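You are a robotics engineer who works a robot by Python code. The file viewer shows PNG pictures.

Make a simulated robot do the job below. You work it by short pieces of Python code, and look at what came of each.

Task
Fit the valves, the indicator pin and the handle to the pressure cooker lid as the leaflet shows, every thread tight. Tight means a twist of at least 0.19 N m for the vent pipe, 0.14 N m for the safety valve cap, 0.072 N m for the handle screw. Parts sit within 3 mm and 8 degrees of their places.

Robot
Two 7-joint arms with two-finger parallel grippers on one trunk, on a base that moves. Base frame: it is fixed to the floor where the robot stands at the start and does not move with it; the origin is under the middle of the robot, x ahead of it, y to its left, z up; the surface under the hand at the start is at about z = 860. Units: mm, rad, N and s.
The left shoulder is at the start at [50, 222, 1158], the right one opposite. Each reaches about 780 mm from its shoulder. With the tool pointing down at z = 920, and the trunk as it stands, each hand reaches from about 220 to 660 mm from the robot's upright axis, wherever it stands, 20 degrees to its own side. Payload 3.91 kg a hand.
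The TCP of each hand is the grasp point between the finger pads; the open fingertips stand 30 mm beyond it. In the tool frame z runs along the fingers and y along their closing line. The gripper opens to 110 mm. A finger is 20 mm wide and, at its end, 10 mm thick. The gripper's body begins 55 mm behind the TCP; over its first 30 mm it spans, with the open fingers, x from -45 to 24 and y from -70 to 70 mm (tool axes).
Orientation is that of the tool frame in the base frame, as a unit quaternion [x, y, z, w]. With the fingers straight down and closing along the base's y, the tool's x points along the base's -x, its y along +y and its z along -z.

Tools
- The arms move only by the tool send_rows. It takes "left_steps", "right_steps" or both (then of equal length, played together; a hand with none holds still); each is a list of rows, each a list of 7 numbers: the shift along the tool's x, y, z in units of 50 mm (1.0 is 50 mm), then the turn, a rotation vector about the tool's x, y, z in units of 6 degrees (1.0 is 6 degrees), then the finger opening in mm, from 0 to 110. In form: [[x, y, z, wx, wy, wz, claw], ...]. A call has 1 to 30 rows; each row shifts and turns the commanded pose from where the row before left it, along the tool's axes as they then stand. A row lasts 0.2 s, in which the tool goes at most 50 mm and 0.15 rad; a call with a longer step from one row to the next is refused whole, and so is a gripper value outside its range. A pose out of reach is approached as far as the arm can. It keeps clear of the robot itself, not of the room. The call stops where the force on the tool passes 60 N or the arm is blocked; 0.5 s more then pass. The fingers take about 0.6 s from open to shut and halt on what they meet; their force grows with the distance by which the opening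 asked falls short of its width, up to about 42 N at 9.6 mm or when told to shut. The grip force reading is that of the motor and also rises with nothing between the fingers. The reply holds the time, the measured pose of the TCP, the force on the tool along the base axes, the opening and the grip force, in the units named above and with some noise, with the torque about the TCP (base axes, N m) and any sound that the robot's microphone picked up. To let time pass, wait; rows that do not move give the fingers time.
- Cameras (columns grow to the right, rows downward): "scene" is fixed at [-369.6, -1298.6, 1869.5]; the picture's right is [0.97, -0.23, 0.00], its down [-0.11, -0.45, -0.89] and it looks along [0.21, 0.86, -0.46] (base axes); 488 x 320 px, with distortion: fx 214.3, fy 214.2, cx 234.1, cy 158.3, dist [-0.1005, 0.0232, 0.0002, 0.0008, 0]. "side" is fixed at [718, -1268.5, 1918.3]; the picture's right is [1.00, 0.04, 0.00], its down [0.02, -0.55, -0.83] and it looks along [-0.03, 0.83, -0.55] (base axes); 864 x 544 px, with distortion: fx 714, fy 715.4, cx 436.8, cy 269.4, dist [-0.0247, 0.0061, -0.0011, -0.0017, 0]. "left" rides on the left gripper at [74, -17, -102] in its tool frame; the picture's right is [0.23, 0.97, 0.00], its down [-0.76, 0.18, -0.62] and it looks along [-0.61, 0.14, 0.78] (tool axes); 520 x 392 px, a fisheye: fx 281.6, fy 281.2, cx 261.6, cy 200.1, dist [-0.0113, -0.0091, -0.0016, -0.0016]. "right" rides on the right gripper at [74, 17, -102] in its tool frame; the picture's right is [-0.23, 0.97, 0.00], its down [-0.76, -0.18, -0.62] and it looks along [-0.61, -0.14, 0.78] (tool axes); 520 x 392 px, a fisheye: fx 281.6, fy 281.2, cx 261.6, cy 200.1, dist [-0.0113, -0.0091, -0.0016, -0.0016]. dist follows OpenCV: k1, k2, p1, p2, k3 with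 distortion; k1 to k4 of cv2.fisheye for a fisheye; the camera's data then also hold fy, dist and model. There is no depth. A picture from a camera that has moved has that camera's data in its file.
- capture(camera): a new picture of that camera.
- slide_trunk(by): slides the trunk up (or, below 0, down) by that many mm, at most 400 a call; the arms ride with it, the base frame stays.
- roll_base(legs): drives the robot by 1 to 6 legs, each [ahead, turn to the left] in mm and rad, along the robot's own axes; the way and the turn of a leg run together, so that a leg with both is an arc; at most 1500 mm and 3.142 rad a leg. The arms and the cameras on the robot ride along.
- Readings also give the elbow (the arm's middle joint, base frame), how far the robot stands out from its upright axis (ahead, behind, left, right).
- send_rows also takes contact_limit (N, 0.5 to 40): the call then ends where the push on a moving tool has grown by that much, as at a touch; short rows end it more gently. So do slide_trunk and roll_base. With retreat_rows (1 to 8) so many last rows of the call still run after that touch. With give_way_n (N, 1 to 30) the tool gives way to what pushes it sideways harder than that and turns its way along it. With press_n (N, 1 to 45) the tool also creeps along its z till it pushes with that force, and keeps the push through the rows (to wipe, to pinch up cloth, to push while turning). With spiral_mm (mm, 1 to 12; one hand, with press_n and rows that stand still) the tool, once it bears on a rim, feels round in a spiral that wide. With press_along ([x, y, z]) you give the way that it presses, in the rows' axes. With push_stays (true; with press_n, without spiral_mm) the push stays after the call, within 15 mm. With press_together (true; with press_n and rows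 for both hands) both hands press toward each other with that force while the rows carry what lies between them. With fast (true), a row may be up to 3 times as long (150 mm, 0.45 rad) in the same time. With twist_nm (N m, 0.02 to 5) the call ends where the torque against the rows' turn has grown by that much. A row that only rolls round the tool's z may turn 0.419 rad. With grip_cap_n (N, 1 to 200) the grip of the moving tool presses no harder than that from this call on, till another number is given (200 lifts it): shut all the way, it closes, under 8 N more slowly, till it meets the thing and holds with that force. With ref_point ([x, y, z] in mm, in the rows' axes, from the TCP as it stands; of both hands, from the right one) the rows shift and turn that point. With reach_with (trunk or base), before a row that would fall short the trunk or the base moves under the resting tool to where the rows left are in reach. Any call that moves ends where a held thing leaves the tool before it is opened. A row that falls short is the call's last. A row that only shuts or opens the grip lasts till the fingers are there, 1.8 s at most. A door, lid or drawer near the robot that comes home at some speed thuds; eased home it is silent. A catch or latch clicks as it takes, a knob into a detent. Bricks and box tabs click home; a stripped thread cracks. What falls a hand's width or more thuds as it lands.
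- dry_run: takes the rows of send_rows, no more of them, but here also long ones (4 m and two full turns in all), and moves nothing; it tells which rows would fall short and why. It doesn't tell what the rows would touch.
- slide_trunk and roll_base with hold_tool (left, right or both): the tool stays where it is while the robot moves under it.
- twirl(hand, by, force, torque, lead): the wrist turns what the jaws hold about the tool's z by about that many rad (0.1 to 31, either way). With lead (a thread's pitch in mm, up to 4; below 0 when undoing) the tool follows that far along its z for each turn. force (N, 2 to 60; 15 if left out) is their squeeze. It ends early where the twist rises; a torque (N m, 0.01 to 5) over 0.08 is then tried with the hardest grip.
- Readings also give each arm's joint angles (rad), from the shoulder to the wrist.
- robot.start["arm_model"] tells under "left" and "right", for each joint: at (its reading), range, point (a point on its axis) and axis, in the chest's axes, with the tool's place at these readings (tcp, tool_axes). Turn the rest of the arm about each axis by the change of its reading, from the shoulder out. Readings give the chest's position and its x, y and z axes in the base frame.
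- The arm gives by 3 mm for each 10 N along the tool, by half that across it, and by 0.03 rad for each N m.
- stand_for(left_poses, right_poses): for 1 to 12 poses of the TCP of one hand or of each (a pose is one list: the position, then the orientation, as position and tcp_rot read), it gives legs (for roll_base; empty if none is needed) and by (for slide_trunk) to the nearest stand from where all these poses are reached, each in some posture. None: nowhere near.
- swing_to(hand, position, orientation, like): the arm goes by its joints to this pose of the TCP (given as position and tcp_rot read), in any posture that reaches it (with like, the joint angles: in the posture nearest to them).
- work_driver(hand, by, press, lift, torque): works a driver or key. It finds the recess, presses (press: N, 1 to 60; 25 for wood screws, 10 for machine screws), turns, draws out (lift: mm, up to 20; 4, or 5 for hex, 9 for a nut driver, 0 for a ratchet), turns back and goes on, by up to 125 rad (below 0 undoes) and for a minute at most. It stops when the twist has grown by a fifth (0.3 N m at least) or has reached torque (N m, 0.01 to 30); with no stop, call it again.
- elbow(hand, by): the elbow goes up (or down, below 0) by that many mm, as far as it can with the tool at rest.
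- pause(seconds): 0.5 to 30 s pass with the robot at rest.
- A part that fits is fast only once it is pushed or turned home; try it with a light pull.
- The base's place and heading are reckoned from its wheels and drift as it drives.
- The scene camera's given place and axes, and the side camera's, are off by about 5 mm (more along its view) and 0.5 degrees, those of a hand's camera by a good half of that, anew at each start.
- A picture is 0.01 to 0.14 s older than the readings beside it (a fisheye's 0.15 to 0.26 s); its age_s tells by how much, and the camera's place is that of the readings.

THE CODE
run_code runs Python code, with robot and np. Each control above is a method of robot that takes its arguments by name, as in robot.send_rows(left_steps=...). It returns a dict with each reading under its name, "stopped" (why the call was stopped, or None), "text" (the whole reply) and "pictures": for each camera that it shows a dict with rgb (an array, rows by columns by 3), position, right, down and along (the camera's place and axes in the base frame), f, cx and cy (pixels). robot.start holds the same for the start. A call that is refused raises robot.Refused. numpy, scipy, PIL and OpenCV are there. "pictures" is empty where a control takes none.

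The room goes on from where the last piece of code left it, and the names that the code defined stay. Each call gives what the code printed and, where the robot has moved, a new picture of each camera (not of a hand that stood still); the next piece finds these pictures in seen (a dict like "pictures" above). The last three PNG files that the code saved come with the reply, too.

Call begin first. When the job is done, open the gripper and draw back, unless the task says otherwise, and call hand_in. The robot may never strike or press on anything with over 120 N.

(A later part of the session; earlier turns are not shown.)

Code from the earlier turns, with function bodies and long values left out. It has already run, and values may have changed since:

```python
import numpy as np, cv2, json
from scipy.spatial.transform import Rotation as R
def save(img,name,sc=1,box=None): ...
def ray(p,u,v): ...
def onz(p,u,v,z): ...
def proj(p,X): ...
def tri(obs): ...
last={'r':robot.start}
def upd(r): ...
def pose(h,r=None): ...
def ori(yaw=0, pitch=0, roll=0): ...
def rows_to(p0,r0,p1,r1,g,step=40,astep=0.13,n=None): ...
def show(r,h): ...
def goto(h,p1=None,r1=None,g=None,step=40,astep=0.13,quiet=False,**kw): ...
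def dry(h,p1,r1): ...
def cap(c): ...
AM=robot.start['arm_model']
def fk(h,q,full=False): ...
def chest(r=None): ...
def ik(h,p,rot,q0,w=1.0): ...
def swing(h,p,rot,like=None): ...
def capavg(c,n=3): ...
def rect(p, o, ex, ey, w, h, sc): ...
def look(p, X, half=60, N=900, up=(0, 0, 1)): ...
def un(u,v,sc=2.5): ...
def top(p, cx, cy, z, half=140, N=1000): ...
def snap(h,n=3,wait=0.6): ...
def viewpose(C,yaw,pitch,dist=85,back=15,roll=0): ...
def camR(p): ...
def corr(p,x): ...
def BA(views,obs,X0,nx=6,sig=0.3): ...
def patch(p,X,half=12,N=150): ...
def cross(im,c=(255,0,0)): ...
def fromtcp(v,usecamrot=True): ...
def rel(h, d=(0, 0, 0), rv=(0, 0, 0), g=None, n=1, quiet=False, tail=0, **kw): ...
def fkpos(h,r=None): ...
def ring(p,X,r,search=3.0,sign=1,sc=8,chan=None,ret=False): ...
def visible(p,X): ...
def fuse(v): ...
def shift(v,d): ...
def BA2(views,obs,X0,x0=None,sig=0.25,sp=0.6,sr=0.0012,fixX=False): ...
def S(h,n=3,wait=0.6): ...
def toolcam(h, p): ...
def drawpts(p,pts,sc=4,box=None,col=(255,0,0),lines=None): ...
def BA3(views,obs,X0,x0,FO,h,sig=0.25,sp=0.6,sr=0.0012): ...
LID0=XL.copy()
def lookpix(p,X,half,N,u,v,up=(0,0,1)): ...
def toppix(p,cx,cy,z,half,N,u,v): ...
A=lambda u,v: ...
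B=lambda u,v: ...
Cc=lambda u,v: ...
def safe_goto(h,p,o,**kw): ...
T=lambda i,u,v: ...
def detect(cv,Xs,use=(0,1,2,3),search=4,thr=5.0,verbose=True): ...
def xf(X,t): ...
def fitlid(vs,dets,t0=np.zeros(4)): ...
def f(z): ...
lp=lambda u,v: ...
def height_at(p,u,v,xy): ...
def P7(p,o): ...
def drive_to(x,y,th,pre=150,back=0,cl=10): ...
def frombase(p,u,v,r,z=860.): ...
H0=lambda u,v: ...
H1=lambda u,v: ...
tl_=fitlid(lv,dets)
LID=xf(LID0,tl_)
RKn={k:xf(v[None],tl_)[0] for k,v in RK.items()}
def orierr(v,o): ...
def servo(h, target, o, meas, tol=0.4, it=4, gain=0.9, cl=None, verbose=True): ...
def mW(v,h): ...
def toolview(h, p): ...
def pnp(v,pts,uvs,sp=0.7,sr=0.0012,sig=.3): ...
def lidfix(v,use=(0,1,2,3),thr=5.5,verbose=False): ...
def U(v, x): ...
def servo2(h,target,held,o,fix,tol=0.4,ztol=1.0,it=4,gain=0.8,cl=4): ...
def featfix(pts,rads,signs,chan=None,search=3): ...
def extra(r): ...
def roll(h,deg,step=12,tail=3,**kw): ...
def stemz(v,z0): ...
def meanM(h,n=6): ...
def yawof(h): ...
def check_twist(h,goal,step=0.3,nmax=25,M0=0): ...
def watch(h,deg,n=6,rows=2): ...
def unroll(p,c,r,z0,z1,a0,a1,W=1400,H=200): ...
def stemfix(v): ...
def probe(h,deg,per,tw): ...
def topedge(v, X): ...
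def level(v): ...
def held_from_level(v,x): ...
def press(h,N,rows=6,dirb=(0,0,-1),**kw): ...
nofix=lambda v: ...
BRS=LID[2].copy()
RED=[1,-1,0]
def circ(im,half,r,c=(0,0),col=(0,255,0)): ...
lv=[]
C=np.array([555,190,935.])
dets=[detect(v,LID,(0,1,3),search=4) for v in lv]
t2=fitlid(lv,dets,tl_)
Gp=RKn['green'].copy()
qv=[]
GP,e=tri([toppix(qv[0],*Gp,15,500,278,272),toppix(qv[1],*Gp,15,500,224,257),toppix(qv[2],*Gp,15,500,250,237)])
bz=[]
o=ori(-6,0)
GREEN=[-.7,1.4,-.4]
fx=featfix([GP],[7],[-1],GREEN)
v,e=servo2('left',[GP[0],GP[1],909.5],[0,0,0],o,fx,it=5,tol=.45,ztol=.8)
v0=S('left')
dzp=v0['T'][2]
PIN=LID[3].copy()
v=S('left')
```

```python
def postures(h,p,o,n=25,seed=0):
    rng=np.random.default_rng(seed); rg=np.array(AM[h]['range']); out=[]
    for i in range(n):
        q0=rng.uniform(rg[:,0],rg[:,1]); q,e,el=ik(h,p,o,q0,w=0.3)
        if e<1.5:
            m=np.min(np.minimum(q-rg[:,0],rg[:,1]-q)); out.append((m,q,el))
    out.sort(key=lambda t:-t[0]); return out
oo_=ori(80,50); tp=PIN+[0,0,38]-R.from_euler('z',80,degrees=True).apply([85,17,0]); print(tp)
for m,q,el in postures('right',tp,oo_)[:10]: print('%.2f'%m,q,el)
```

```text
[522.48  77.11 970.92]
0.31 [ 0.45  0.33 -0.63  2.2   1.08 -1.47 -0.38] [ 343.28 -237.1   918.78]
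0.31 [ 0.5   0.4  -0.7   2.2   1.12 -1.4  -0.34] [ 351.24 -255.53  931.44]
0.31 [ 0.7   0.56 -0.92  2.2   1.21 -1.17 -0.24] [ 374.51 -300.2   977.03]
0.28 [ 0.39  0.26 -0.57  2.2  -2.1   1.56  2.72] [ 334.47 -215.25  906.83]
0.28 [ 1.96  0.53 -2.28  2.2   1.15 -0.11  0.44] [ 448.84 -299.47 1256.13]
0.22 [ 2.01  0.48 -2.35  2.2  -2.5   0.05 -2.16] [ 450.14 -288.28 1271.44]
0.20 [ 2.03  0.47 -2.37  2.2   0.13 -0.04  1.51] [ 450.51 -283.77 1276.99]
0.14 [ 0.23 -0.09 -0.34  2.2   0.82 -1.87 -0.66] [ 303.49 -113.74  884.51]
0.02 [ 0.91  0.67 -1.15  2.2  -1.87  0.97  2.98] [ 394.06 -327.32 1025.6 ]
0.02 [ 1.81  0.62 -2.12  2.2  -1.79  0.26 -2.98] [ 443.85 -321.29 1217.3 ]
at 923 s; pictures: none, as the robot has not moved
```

```python
q,e,el=ik('right',[520,-230,1080],ori(40,10),[1.7,0.8,-1.7,1.8,1.7,-1.5,0.3]); print(q,e,el)
swing('right',[520,-230,1080],ori(40,10),q)
safe_goto('right',[520,-60,1020],ori(80,40),g=110)
safe_goto('right',tp,oo_)
print(last['r']['right_joint angles'],last['r']['right_elbow'])
vr=S('right'); v=lidfix(S('left'),(0,1,3))
save(look(vr,PIN+[0,0,25],45,900),'a.png')
```

```text
[ 1.87  1.31 -1.54  2.13  1.8  -1.62  0.05] 0.003576928154105005 [ 276.38 -426.65 1197.91]
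right t=928.5 pos [ 520.9 -229.3 1080.3] z [ 0.14  0.11 -0.98] yaw 40.0 F [-0.1, -0.3, -0.3] M [0.03, 0.03, -0.04] gap 80.5 gf 0.0 stop None
[1.773, 1.309, -1.44, 2.14, 1.784, -1.641, 0.054]
right t=930.4 pos [ 519.1  -59.2 1021.5] z [ 0.11  0.63 -0.77] yaw 80.2 F [-0.8, -0.6, -0.4] M [0.0, -0.02, -0.01] gap 110.0 gf 0.1 stop None
right t=931.6 pos [521.3  78.5 970.1] z [ 0.13  0.76 -0.64] yaw 79.7 F [0.9, 0.4, 0.1] M [0.0, 0.02, -0.03] gap 110.0 gf 0.1 stop None
[1.318, 0.735, -1.564, 2.217, 1.349, -0.679, -0.031] [418.8, -343.8, 1101.3]
   fix [0, 1, 3] [-0.32 -0.52  0.15] res 0.30
at 933 s; pictures: scene, right, side, a.png
```

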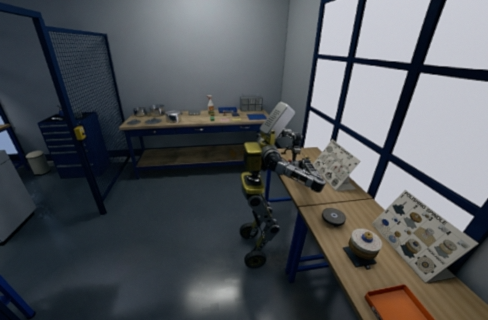

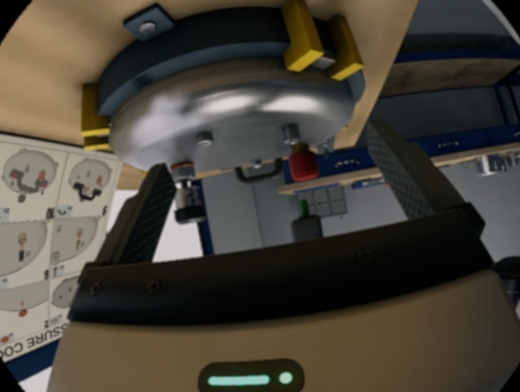

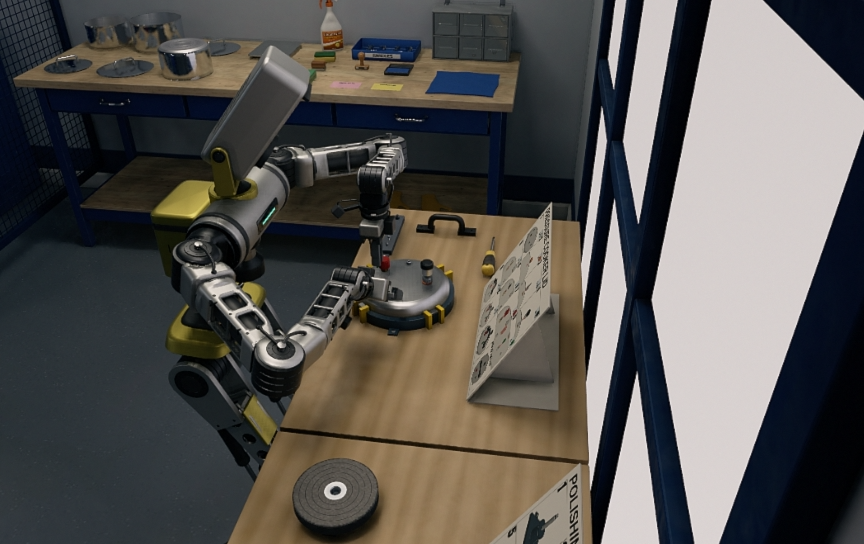

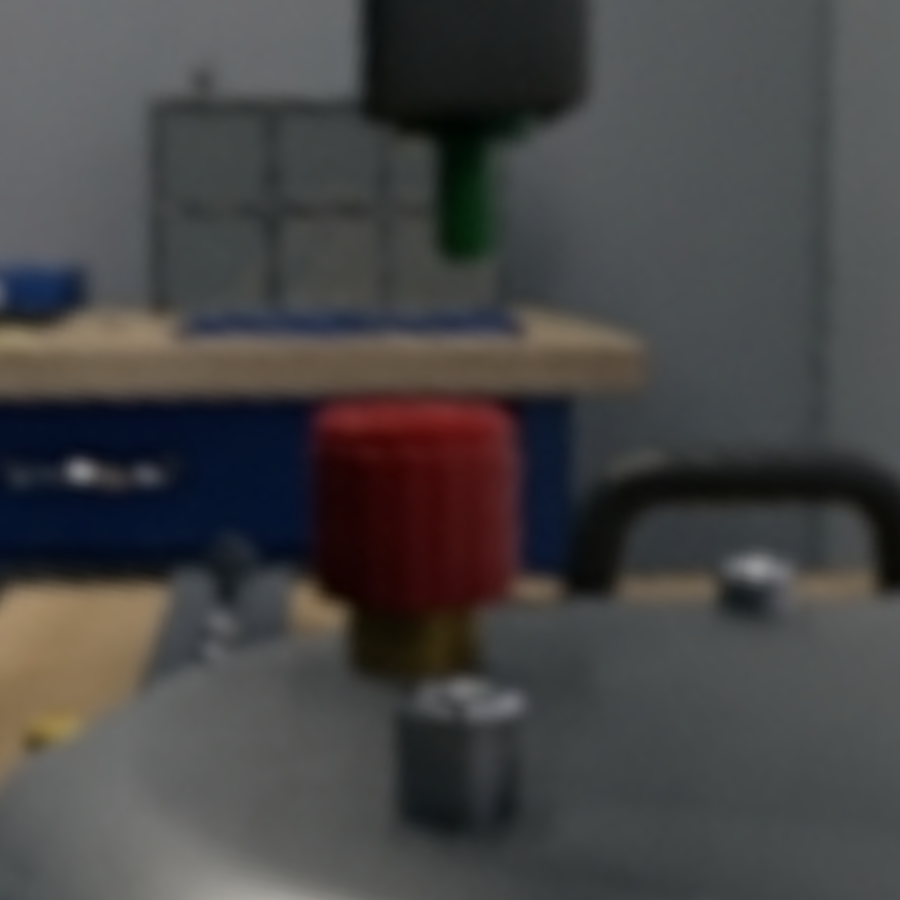

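```python
held=[-0.3,0,-44.]
fx=lambda v:lidfix(v,(0,1))
v,e=servo2('left',PIN+[0,0,10],held,o,lambda v:lidfix(v,(0,1)),it=1)
v,e=servo2('left',PIN+[0,0,2.5],held,o,fx,it=6,tol=.4,cl=3)
vr=S('right')
save(np.hstack([look(vr,PIN+[0,0,5],18,700),circ(top(v,*PIN,15,700),15,3.5)]),'a.png')
```

```text
fix [0, 1] [-0.36 -0.3   0.25] res 0.18
  err [ -1.5   -0.77 -34.28] ori [0.03 0.09 0.07] F [0.12, 0.21, 0.54]
   fix [0, 1] [-0.55 -0.68 -0.24] res 0.08
  err [0.51 0.91 1.94] ori [0.05 0.1  0.06] F [-0.15, -0.04, 0.01]
   fix [0, 1] [-0.46 -0.67 -0.11] res 0.10
  err [ 0.36  0.9  -5.8 ] ori [0.05 0.11 0.05] F [-0.12, -0.51, 0.34]
   fix [0, 1] [-0.83 -0.91 -0.4 ] res 0.13
  err [ 0.08  0.23 -0.77] ori [-0.02  0.06  0.01] F [0.28, -0.25, -0.4]
at 938 s; pictures: scene, left, side, a.png
```

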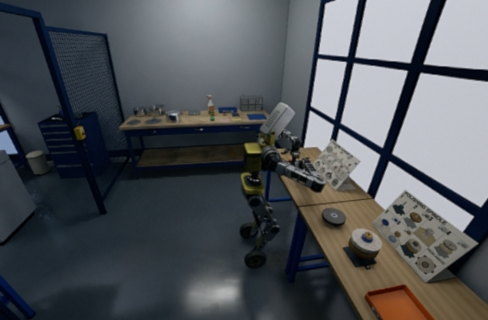

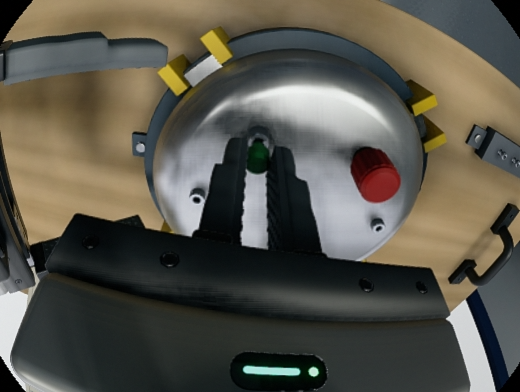

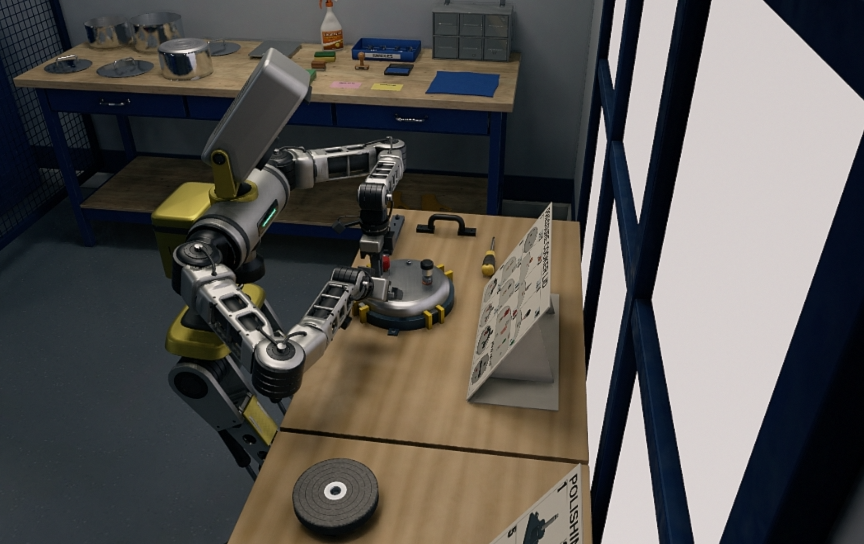

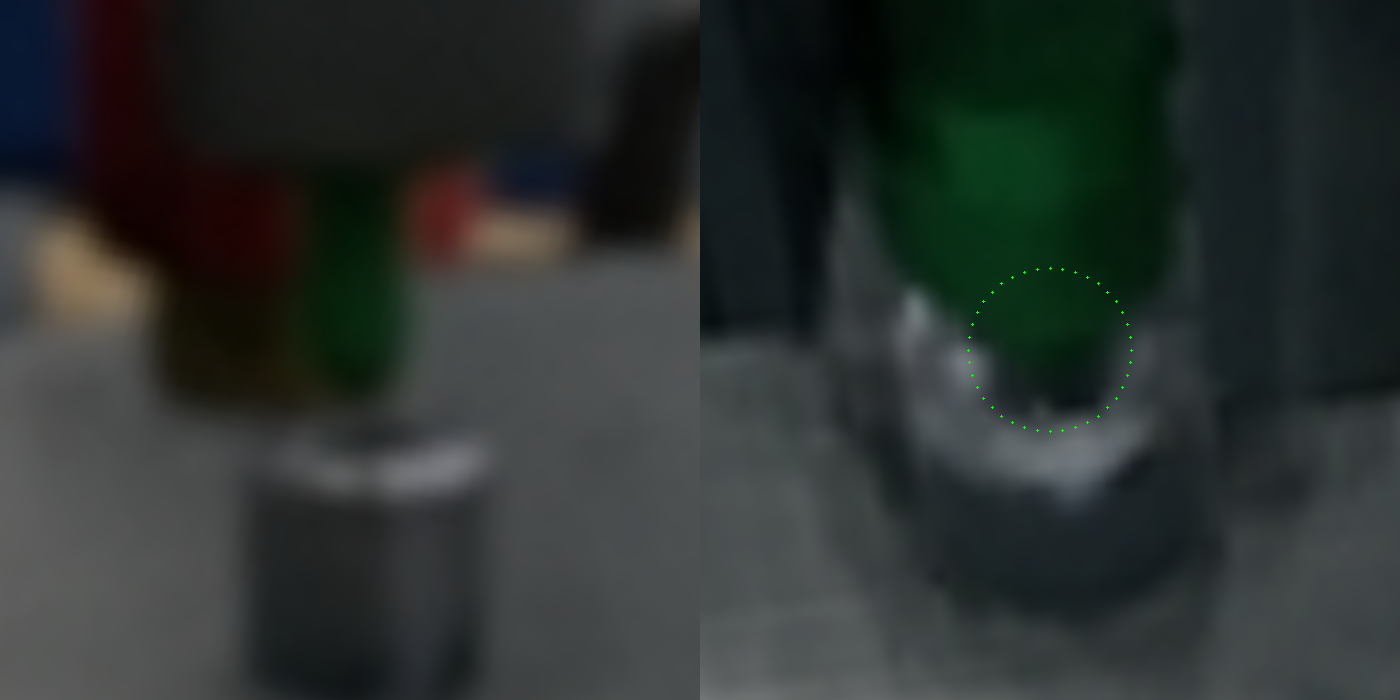

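```python
rel('left',(0.7,0.1,-1),n=2,quiet=True)
vr=S('right'); v=fx(S('left')); print(PIN-(v['T']+U(v,held)))
r=rel('left',(0,0,-17),n=14,contact_limit=3); print(extra(r))
v2=fx(S('left')); print(PIN-(v2['T']+U(v2,held)),last['r']['left_mean force']); vr2=S('right')
save(np.hstack([look(vr,PIN+[0,0,5],18,700),look(vr2,PIN+[0,0,5],18,700)]),'a.png')
```

```text
fix [0, 1] [-0.21 -0.76  0.03] res 0.09
[-0.49  0.36 -1.28]
left t=943.2 pos [522.3 165.  965. ] z [ 0.  0. -1.] yaw -6.0 F [-0.8, 0.4, -0.2] M [-0.02, 0.04, 0.01] gap 12.7 gf 16.4 stop stopped in row 14 (left hand): the force on the tool changed by as much as was asked; the commanded pose now lies on the row's line, as far along as the tool got
["left joints allow a turn about the tool's z of: [4.538, -1.396]", 'stops so far: 1', "stopped in row 14 (left hand): the force on the tool changed by as much as was asked; the commanded pose now lies on the row's line, as far along as the tool got"]
   fix [0, 1] [-0.51 -0.97  0.06] res 0.23
[-0.44 -0.14 11.35] [-0.62, -0.22, 0.16]
at 944 s; pictures: scene, left, side, a.png
```

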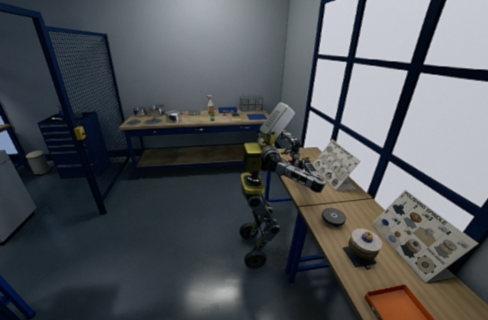

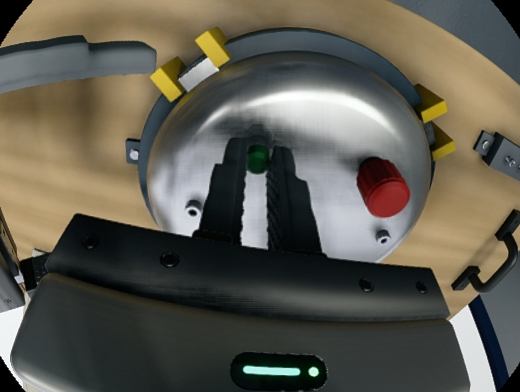

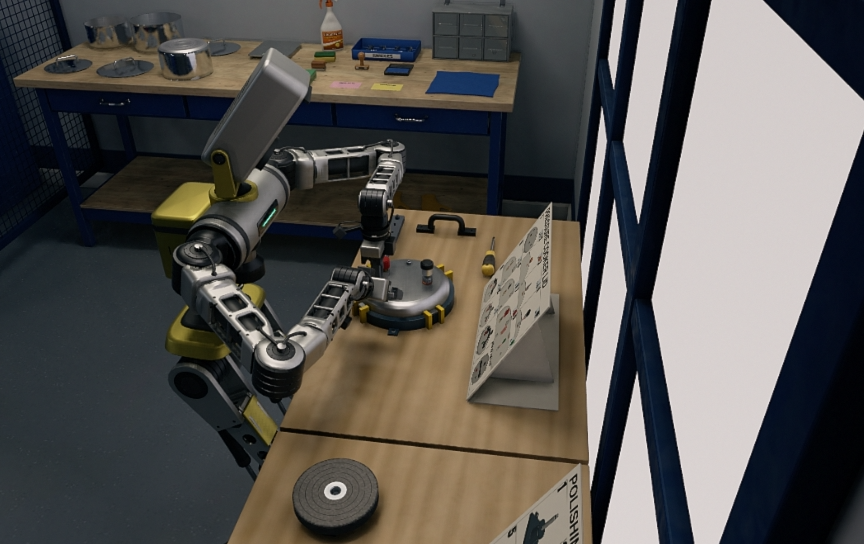

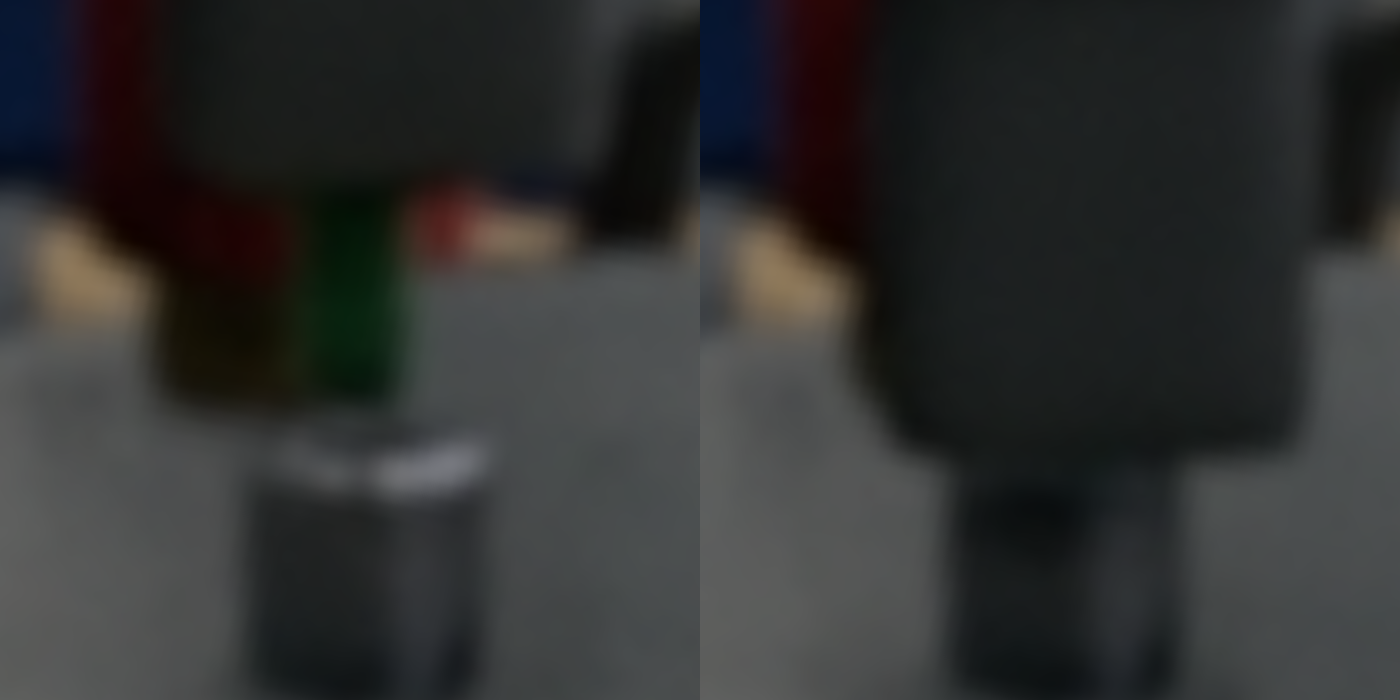

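```python
press('left',7,7)
v2=fx(S('left')); print(PIN-(v2['T']+U(v2,held)),last['r']['left_mean force'])
rel('left',(0,0,1.8),n=2,quiet=True)
rel('left',g=19,tail=2,quiet=True); rel('left',g=32,tail=1,quiet=True)
rel('left',(0,0,50),n=3,quiet=True)
vr=S('right',5)
save(look(vr,PIN+[0,0,5],25,700),'a.png')
```

```text
left t=946.0 pos [522.3 164.9 965. ] z [ 0. -0. -1.] yaw -6.1 F [-0.7, 0.2, 7.2] M [0.04, 0.04, 0.02] gap 12.7 gf 16.9 stop None
   meanF [-0.52, 0.97, 7.02] []
   fix [0, 1] [-0.45 -0.95 -0.02] res 0.17
[-0.56 -0.13 11.47] [-0.6, 0.95, 7.11]
at 951 s; pictures: scene, left, side, a.png
```

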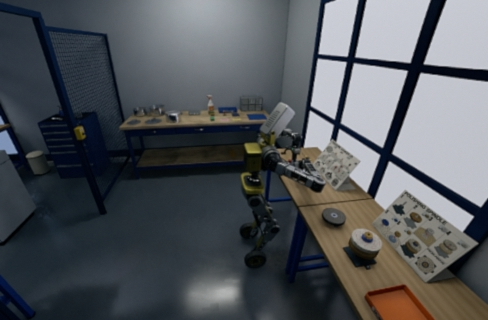

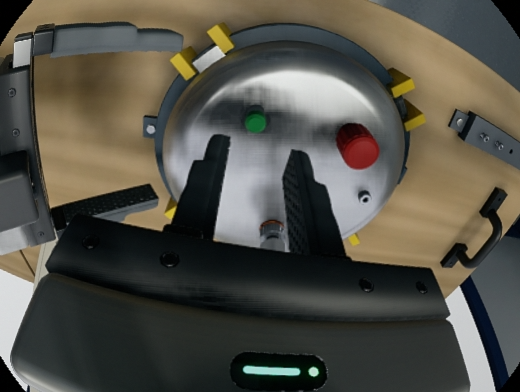

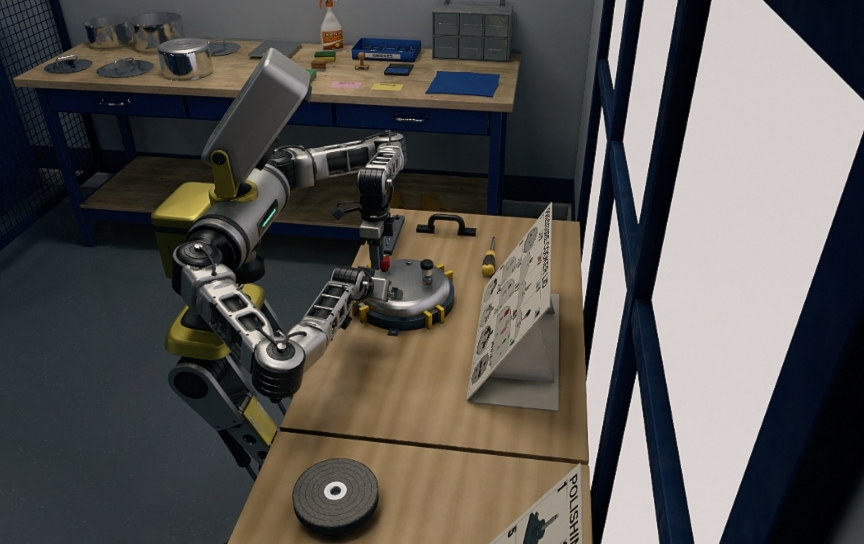

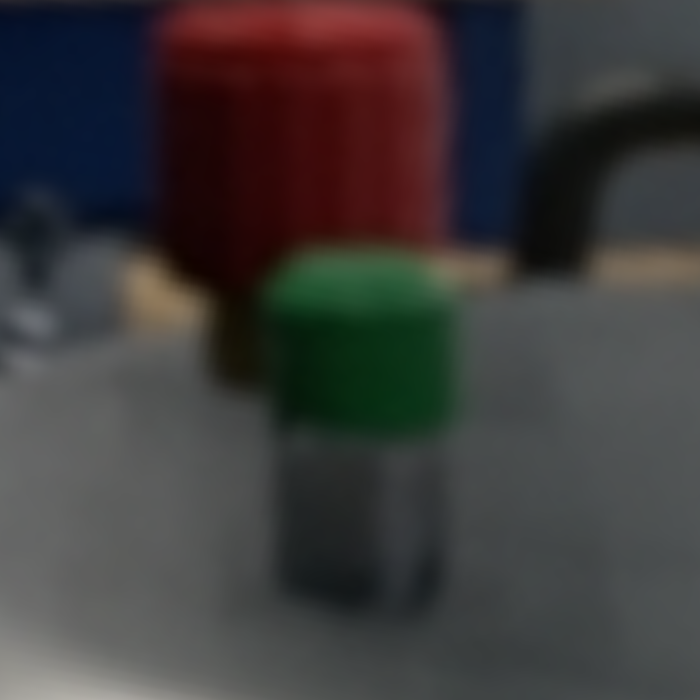

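```python
safe_goto('right',[520,-80,1030],ori(80,40),quiet=True)
safe_goto('right',[520,-200,1060],ori(50,20),quiet=True)
print(proj(toolview('left',v),[[-74,0,-50],[-64,0,-50],[-55,0,-50]]))
goto('left',[600,450,1050],ori(-6,0),quiet=True,g=110)
Hn=np.array([662,538,890.]); qv=[]
for yaw,pitch,d,back in [(80,10,100,0),(-95,10,100,0),(-6,10,110,40)]:
    pp,o_=viewpose(Hn,yaw,pitch,d,back)
    if safe_goto('left',pp,o_,quiet=True): qv.append(S('left'))
save(np.hstack([top(v,Hn[0],Hn[1],872.5,105,840)[:,250:590] for v in qv]),'a.png',1.4)
```

```text
[[289.59  21.36]
 [284.8   38.48]
 [280.55  53.85]]
at 969 s; pictures: scene, right, left, side, a.png
```

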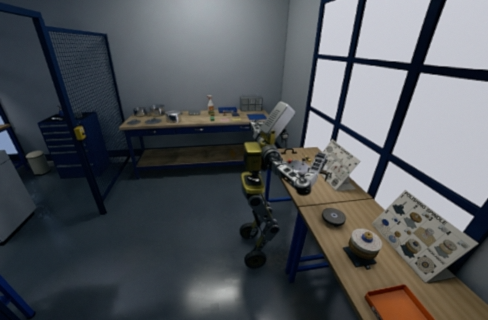

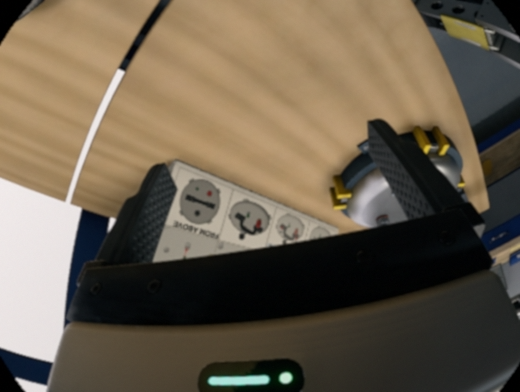

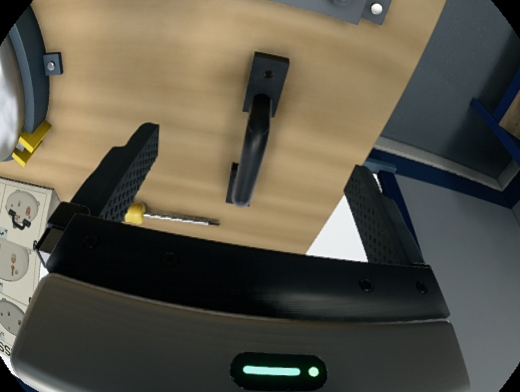

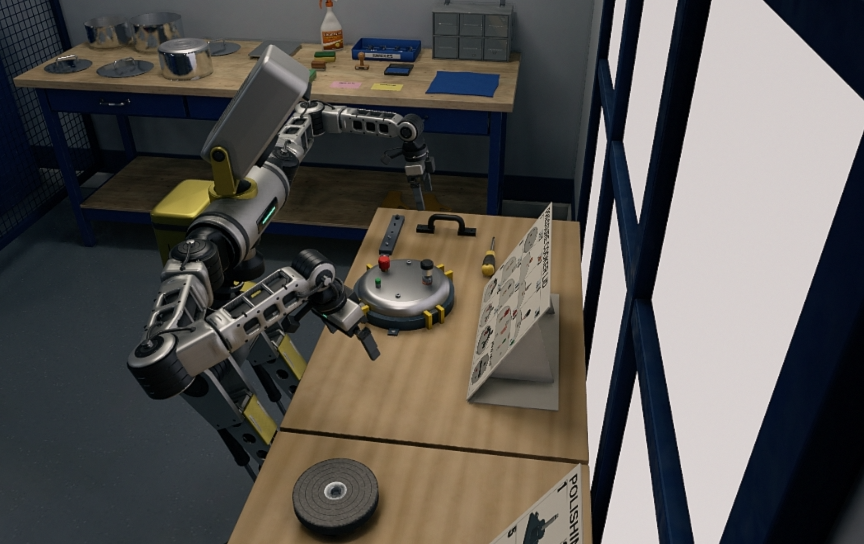

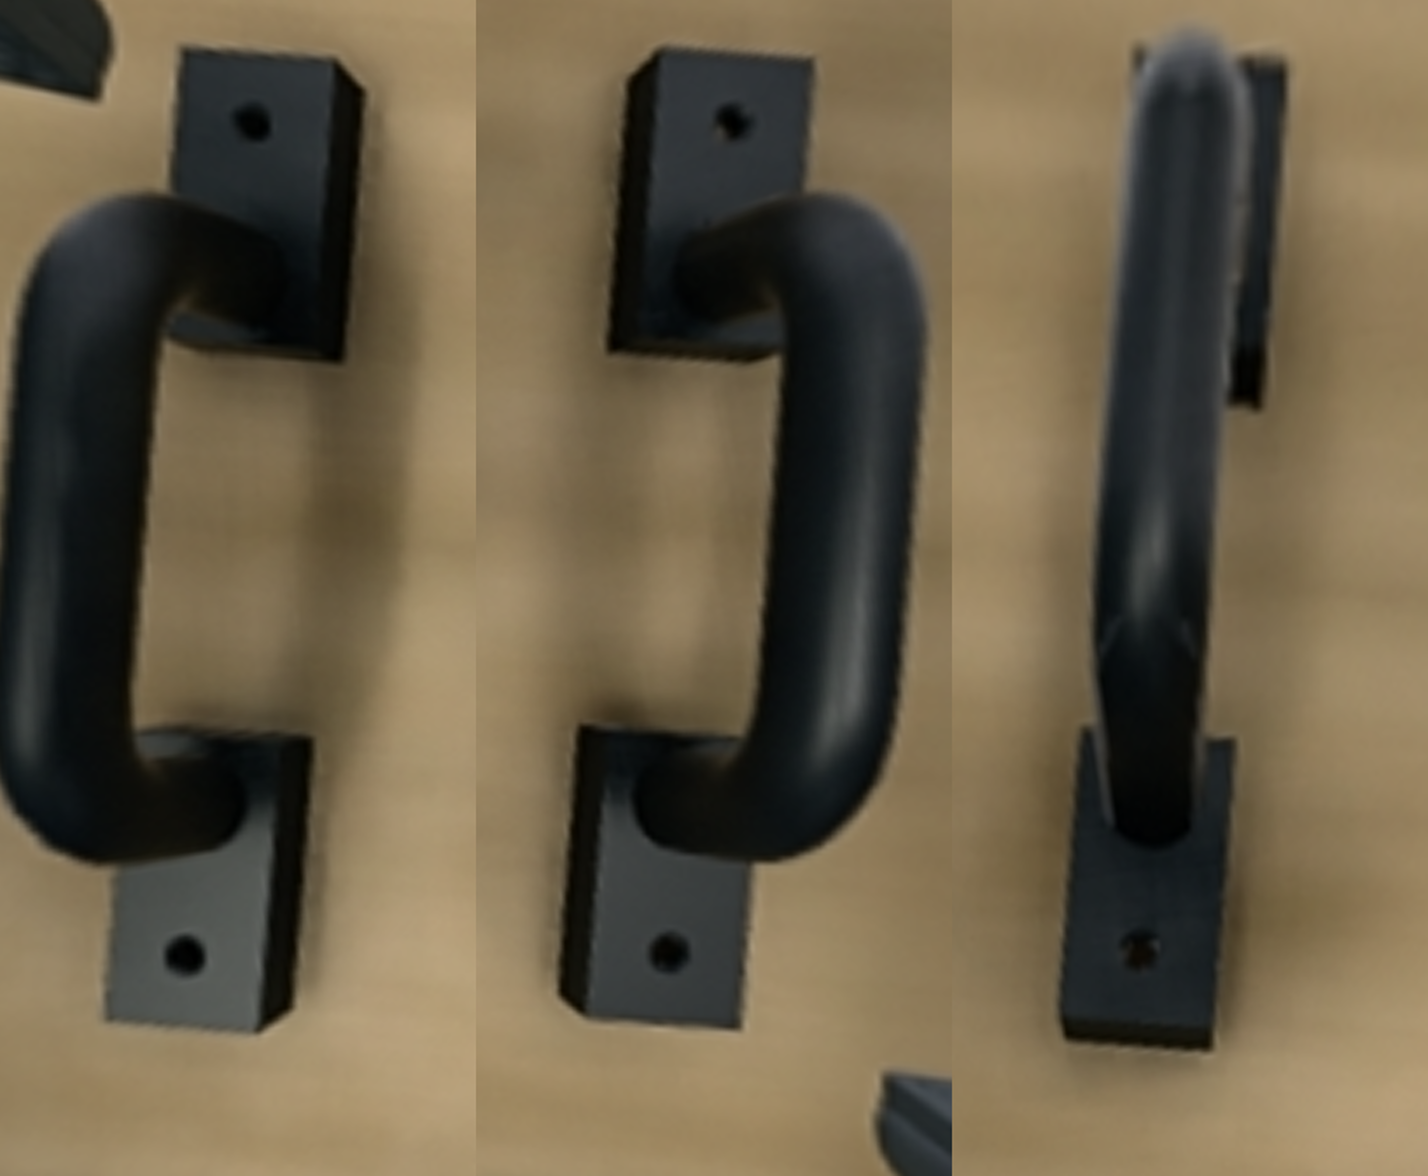

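```python
def TP(i,u,v): return toppix(qv[i],Hn[0],Hn[1],872.5,105,840,u/1.4-340*i+250,v/1.4)
HF,e=tri([TP(0,253,121),TP(1,733,122)]); print(HF,e)
HN,e=tri([TP(0,185,956),TP(1,669,953),TP(2,1140,950)]); print(HN,e,np.linalg.norm(HF-HN))
for a,b in [((0,105,1020),(1,588,1016)),((0,258,1031),(1,742,1028)),((0,181,46),(1,661,46)),((0,334,59),(1,815,59))]: print(tri([TP(*a),TP(*b)]))
print('bar',tri([TP(0,76,540),TP(1,843,540)]))
ax=(HF-HN); yw=np.degrees(np.arctan2(ax[1],ax[0])); Hc=(HF+HN)/2; ax[2]=0; ax/=np.linalg.norm(ax); print(yw,Hc)
o=ori(yw,0); tgt=Hc-5*ax
goto('left',[tgt[0],tgt[1],975],o,g=44,quiet=True)
def hfix(v):
    Y,sc=ring(v,HN,3.2,search=3); w,d,res=pnp(v,HN[None],[proj(v,Y)[0]],sp=.8); print('   fix',d[:3],'sc %.1f'%sc); return w
v,e=servo2('left',[tgt[0],tgt[1],950],[0,0,0],o,hfix,it=1)
v,e=servo2('left',[tgt[0],tgt[1],921],[0,0,0],o,hfix,it=3,tol=.7)
save(top(toolview('left',v),0,0,HN[2]-v['T'][2],100,1000)[:,300:700],'a.png')
```

```text
[744.89 534.83 873.16] [0.08, 0.08]
[596.77 546.62 873.74] [0.24, 0.3, 0.14] 148.59306246396966
(array([585.48, 560.82, 873.63]), [0.34, 0.34])
(array([583.51, 533.58, 873.81]), [0.25, 0.25])
(array([758.33, 547.67, 873.16]), [0.0, 0.0])
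(array([755.94, 520.36, 873.32]), [0.0, 0.0])
bar (array([667.81, 540.51, 911.31]), [0.05, 0.05])
-4.549741460246115 [670.83 540.73 873.45]
   fix [-0.04  0.61  0.04] sc 4.3
  err [  0.26   0.93 -23.86] ori [0.06 0.1  0.27] F [-0.07, 0.02, 0.0]
   fix [ 0.21 -0.65 -0.03] sc 3.8
  err [ 0.9  -1.14  0.03] ori [0.05 0.01 0.23] F [0.23, 0.1, 0.36]
   fix [ 0.21 -0.7  -0.04] sc 4.1
  err [  0.9   -1.09 -28.91] ori [0.05 0.01 0.23] F [-0.15, -0.55, -0.11]
   fix [-0.56 -0.38 -0.06] sc 4.2
  err [ 0.14  0.28 -0.73] ori [ 0.07 -0.04  0.33] F [-0.3, -0.16, -0.08]
at 976 s; pictures: scene, left, side, a.png
```

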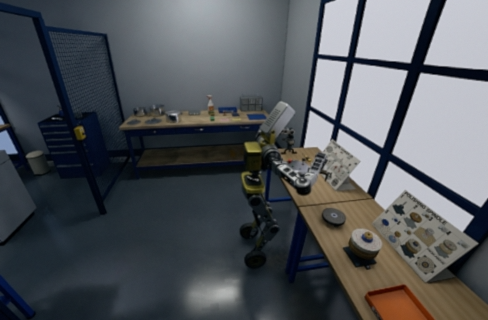

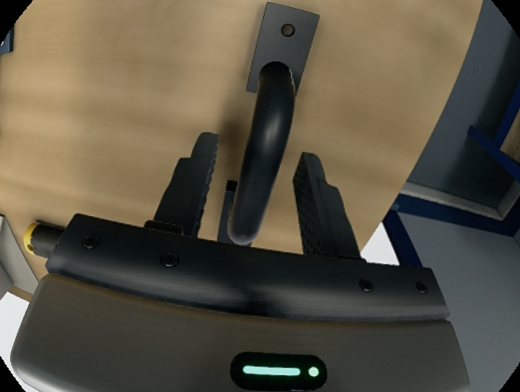

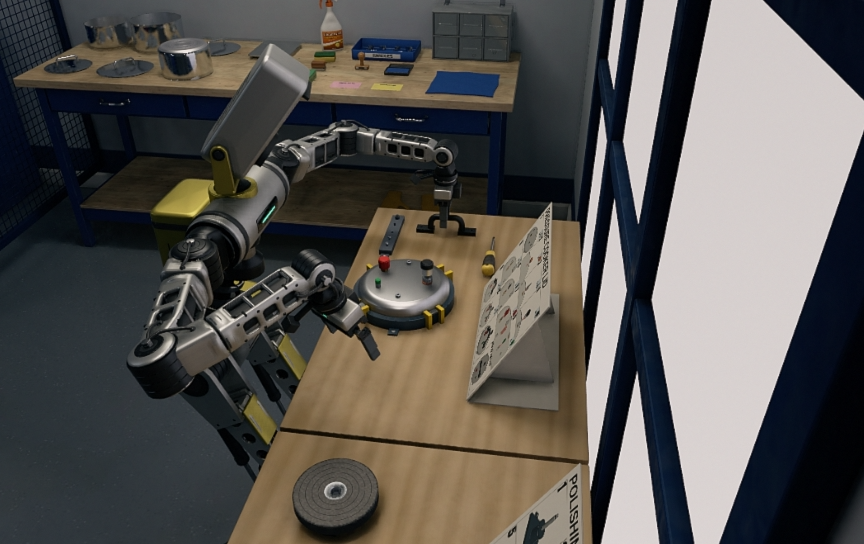

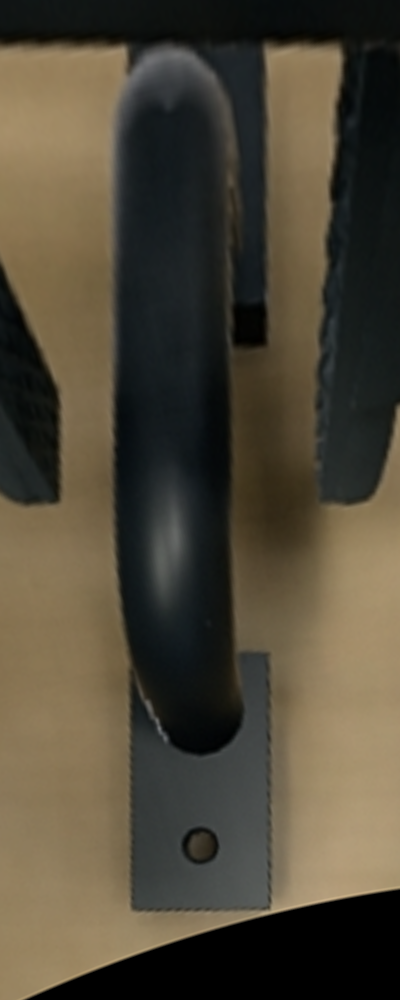

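```python
rel('left',g=24,tail=2,quiet=True)
rel('left',g=0,tail=5,grip_cap_n=35)
v0=S('left'); dzh=v0['T'][2]; zh=873.5-921.7; print(dzh)
rel('left',(0,0,20),n=4,quiet=True)
rel('left',(0,0,120),n=4,quiet=True)
BL,BR=LID[0].copy(),LID[1].copy(); axl=BR-BL; ywl=np.degrees(np.arctan2(axl[1],axl[0])); print(ywl)
o=ori(ywl,0); Lc=(BL+BR)/2
safe_goto('left',[620,400,1070],ori(-50,0),quiet=True)
safe_goto('left',[Lc[0],Lc[1]+5,1060],o)
v=S('left')
for w in (v0,v): print(ring(toolview('left',w),[-69,0,zh],3.3))
save(np.hstack([top(toolview('left',w),0,0,zh,100,1400)[:,500:900] for w in (v0,v)]),'a.png',0.8)
```

```text
left t=979.0 pos [666.2 540.5 921.5] z [-0. -0. -1.] yaw -4.8 F [0.4, 0.6, -0.7] M [0.0, 0.0, 0.04] gap 17.2 gf 32.5 stop None
921.8483229515442
-94.98644121216628
left t=985.9 pos [ 580.5  202.5 1058. ] z [-0. -0. -1.] yaw -95.1 F [-0.2, 0.0, -1.2] M [0.0, 0.02, 0.0] gap 17.2 gf 33.2 stop None
(array([-69.15,  -0.17, -48.2 ]), np.float64(5.226803410142005))
(array([-70.93,   2.43, -48.2 ]), np.float64(0.82227461975315))
at 986 s; pictures: scene, left, side, a.png
```

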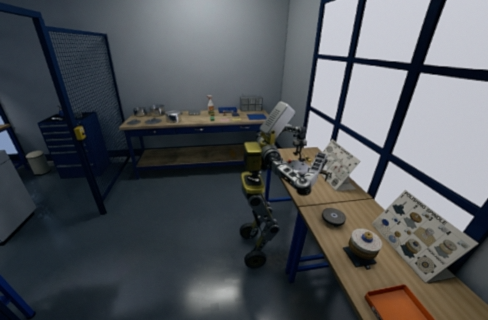

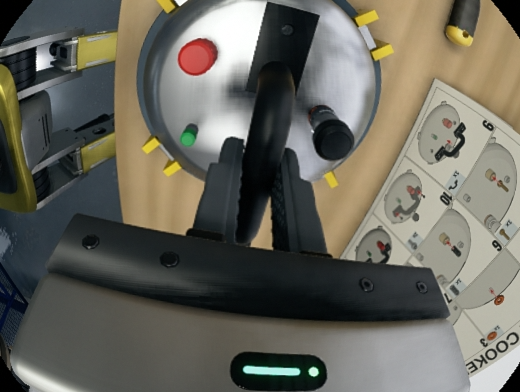

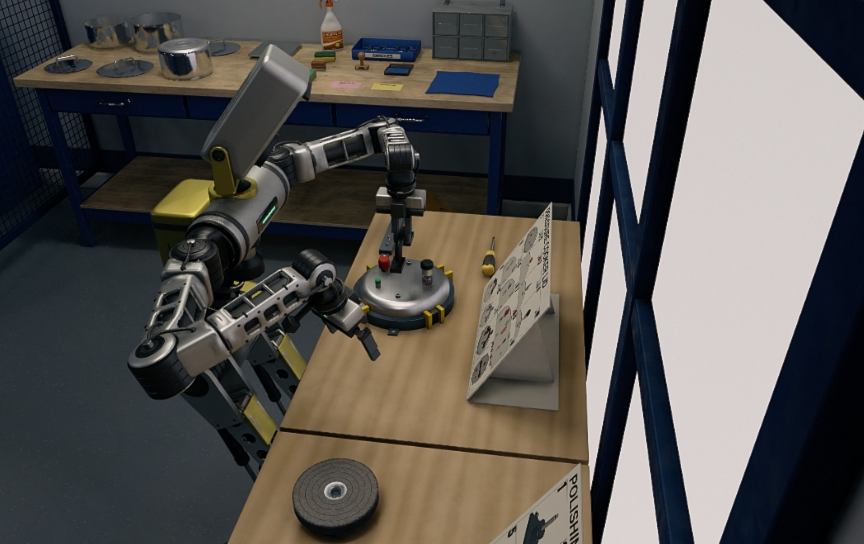

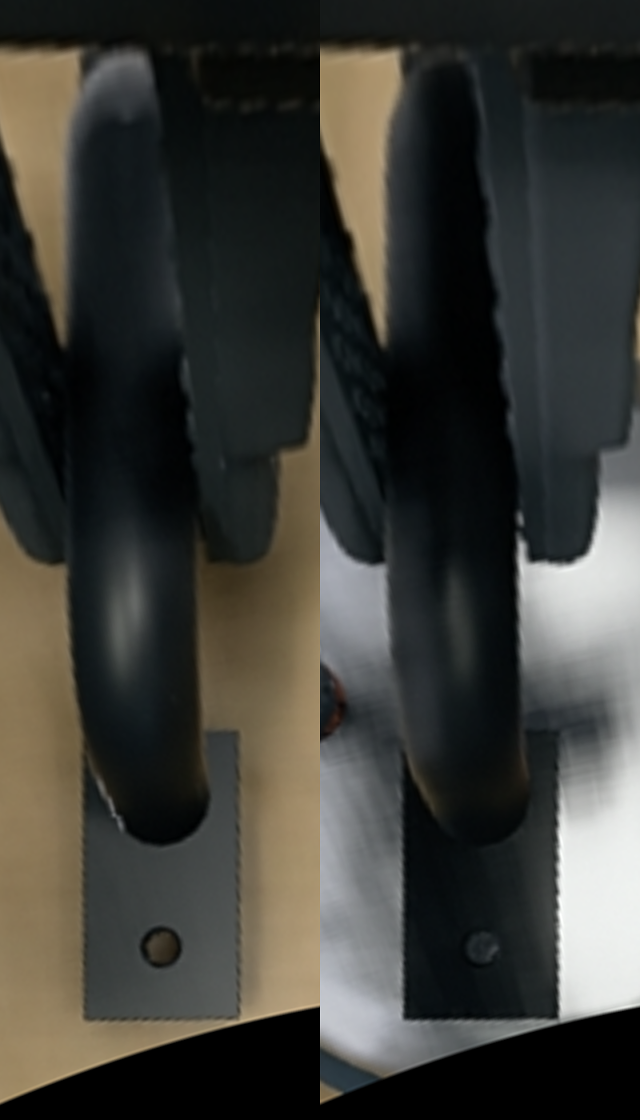

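```python
held=[4.9,0,-60.8]
goto('left',[Lc[0]-22,Lc[1]+7,1035],o)
v=S('left')
de=detect(v,LID,(0,1)); w=lidfix(v,(0,1))
GPL=np.array([PIN[0],PIN[1],941.4]); RCL=np.array([BRS[0],BRS[1],954.5])
print(ring(w,GPL,7,sign=-1,chan=GREEN),GPL); print(ring(w,RCL,13.2,sign=-1,chan=RED),RCL)
for w2 in lv:
    w2=lidfix(w2,(0,1,3)); print(ring(w2,RCL,13.2,sign=-1,chan=RED))
save(top(w,580,200,928,110,900),'a.png')
```

```text
left t=987.1 pos [ 555.4  207.7 1035.2] z [ 0. -0. -1.] yaw -94.9 F [0.5, -0.1, -0.1] M [0.0, -0.01, 0.0] gap 17.2 gf 32.8 stop None
  bL [1.16 0.79] 4.3;  bR [ 2.26 -4.6 ] 1.5;
no lid features
(array([520.7 , 164.56, 941.4 ]), np.float64(5.404520704011293)) [520.5  163.77 941.4 ]
(array([527.25, 240.35, 954.5 ]), np.float64(6.406063993157459)) [527.01 239.19 954.5 ]
   fix [0, 1, 3] [-0.06  0.14 -0.62] res 0.30
(array([526.89, 239.18, 954.5 ]), np.float64(5.591400942682959))
   fix [0, 1, 3] [ 0.46 -0.38 -0.4 ] res 0.33
(array([526.73, 239.07, 954.5 ]), np.float64(5.82244125051682))
   fix [0, 1, 3] [-0.3   0.37  0.03] res 0.15
(array([526.71, 239.54, 954.5 ]), np.float64(5.281603688418027))
at 988 s; pictures: scene, left, side, a.png
```

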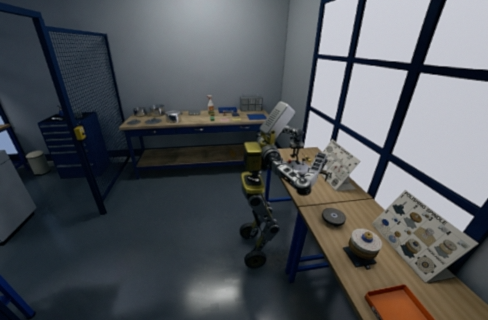

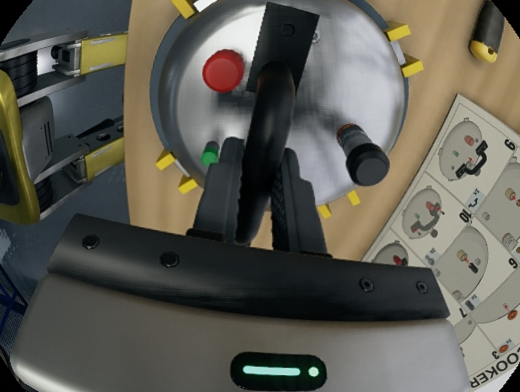

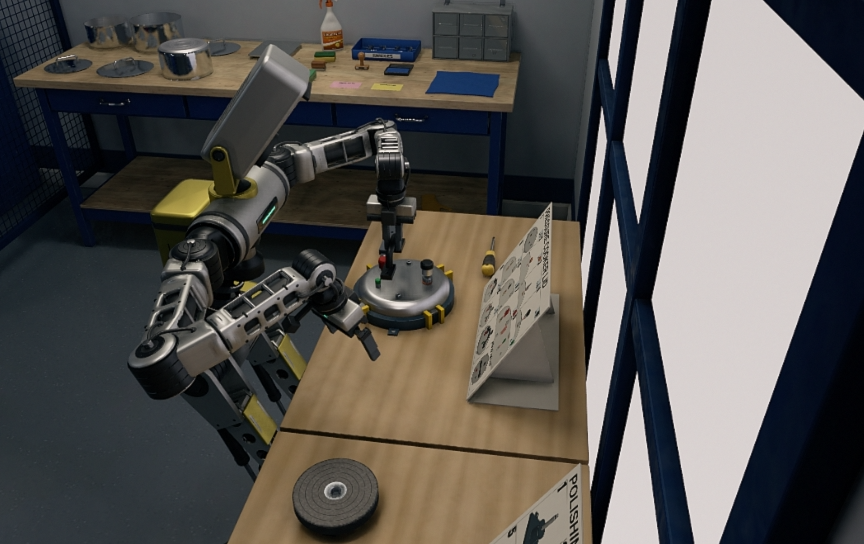

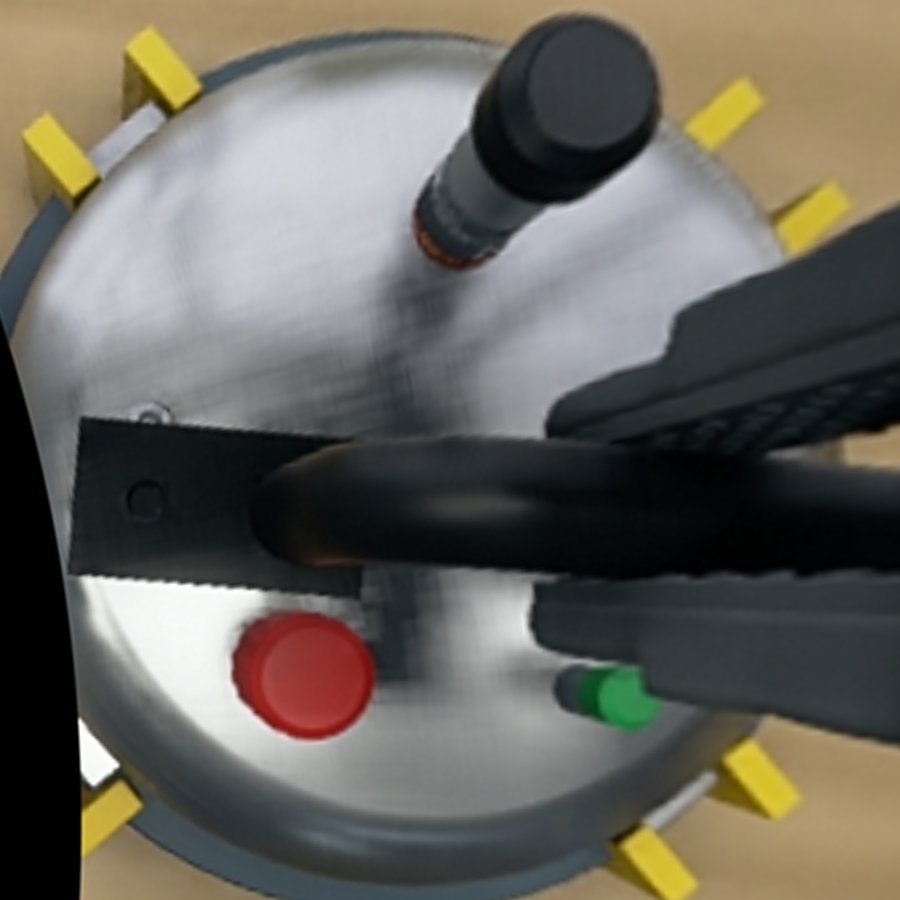

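```python
import inspect
print(pose('left'),pose('right'))
print(held,Lc,BL,BR,RCL,GPL,ywl)
```

```text
(array([ 555.6,  207.6, 1035.7]), Rotation.from_matrix(array([[ 0.09,  1.  ,  0.  ],
                            [ 1.  , -0.09, -0.  ],
                            [-0.  ,  0.  , -1.  ]]))) (array([ 519. , -197.7, 1060.1]), Rotation.from_matrix(array([[-0.61, -0.76,  0.22],
                            [-0.72,  0.65,  0.26],
                            [-0.35, -0.  , -0.94]])))
[4.9, 0, -60.8] [579.67 198.84 927.58] [586.09 272.5  927.33] [573.24 125.18 927.83] [527.01 239.19 954.5 ] [520.5  163.77 941.4 ] -94.98644121216628
at 988 s; pictures: none, as the robot has not moved
```

```python
v=S('left')
save(v['rgb'],'a.png',2)
sd=capavg('side')
save(look(sd,[580,230,950],260,1000),'b.png',1)
import os
print([f for f in os.listdir('.') if f.endswith('.png')])
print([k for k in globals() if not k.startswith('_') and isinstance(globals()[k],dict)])
```

```text
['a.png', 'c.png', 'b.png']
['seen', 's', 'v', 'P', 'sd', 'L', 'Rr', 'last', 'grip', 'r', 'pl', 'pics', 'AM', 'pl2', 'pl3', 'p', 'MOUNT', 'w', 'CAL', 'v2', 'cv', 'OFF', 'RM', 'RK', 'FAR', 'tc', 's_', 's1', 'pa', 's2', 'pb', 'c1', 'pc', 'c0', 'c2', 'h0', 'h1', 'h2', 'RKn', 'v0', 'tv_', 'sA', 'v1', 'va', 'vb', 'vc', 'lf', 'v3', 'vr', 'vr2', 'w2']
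at 988 s; pictures: scene, side, a.png, b.png
```

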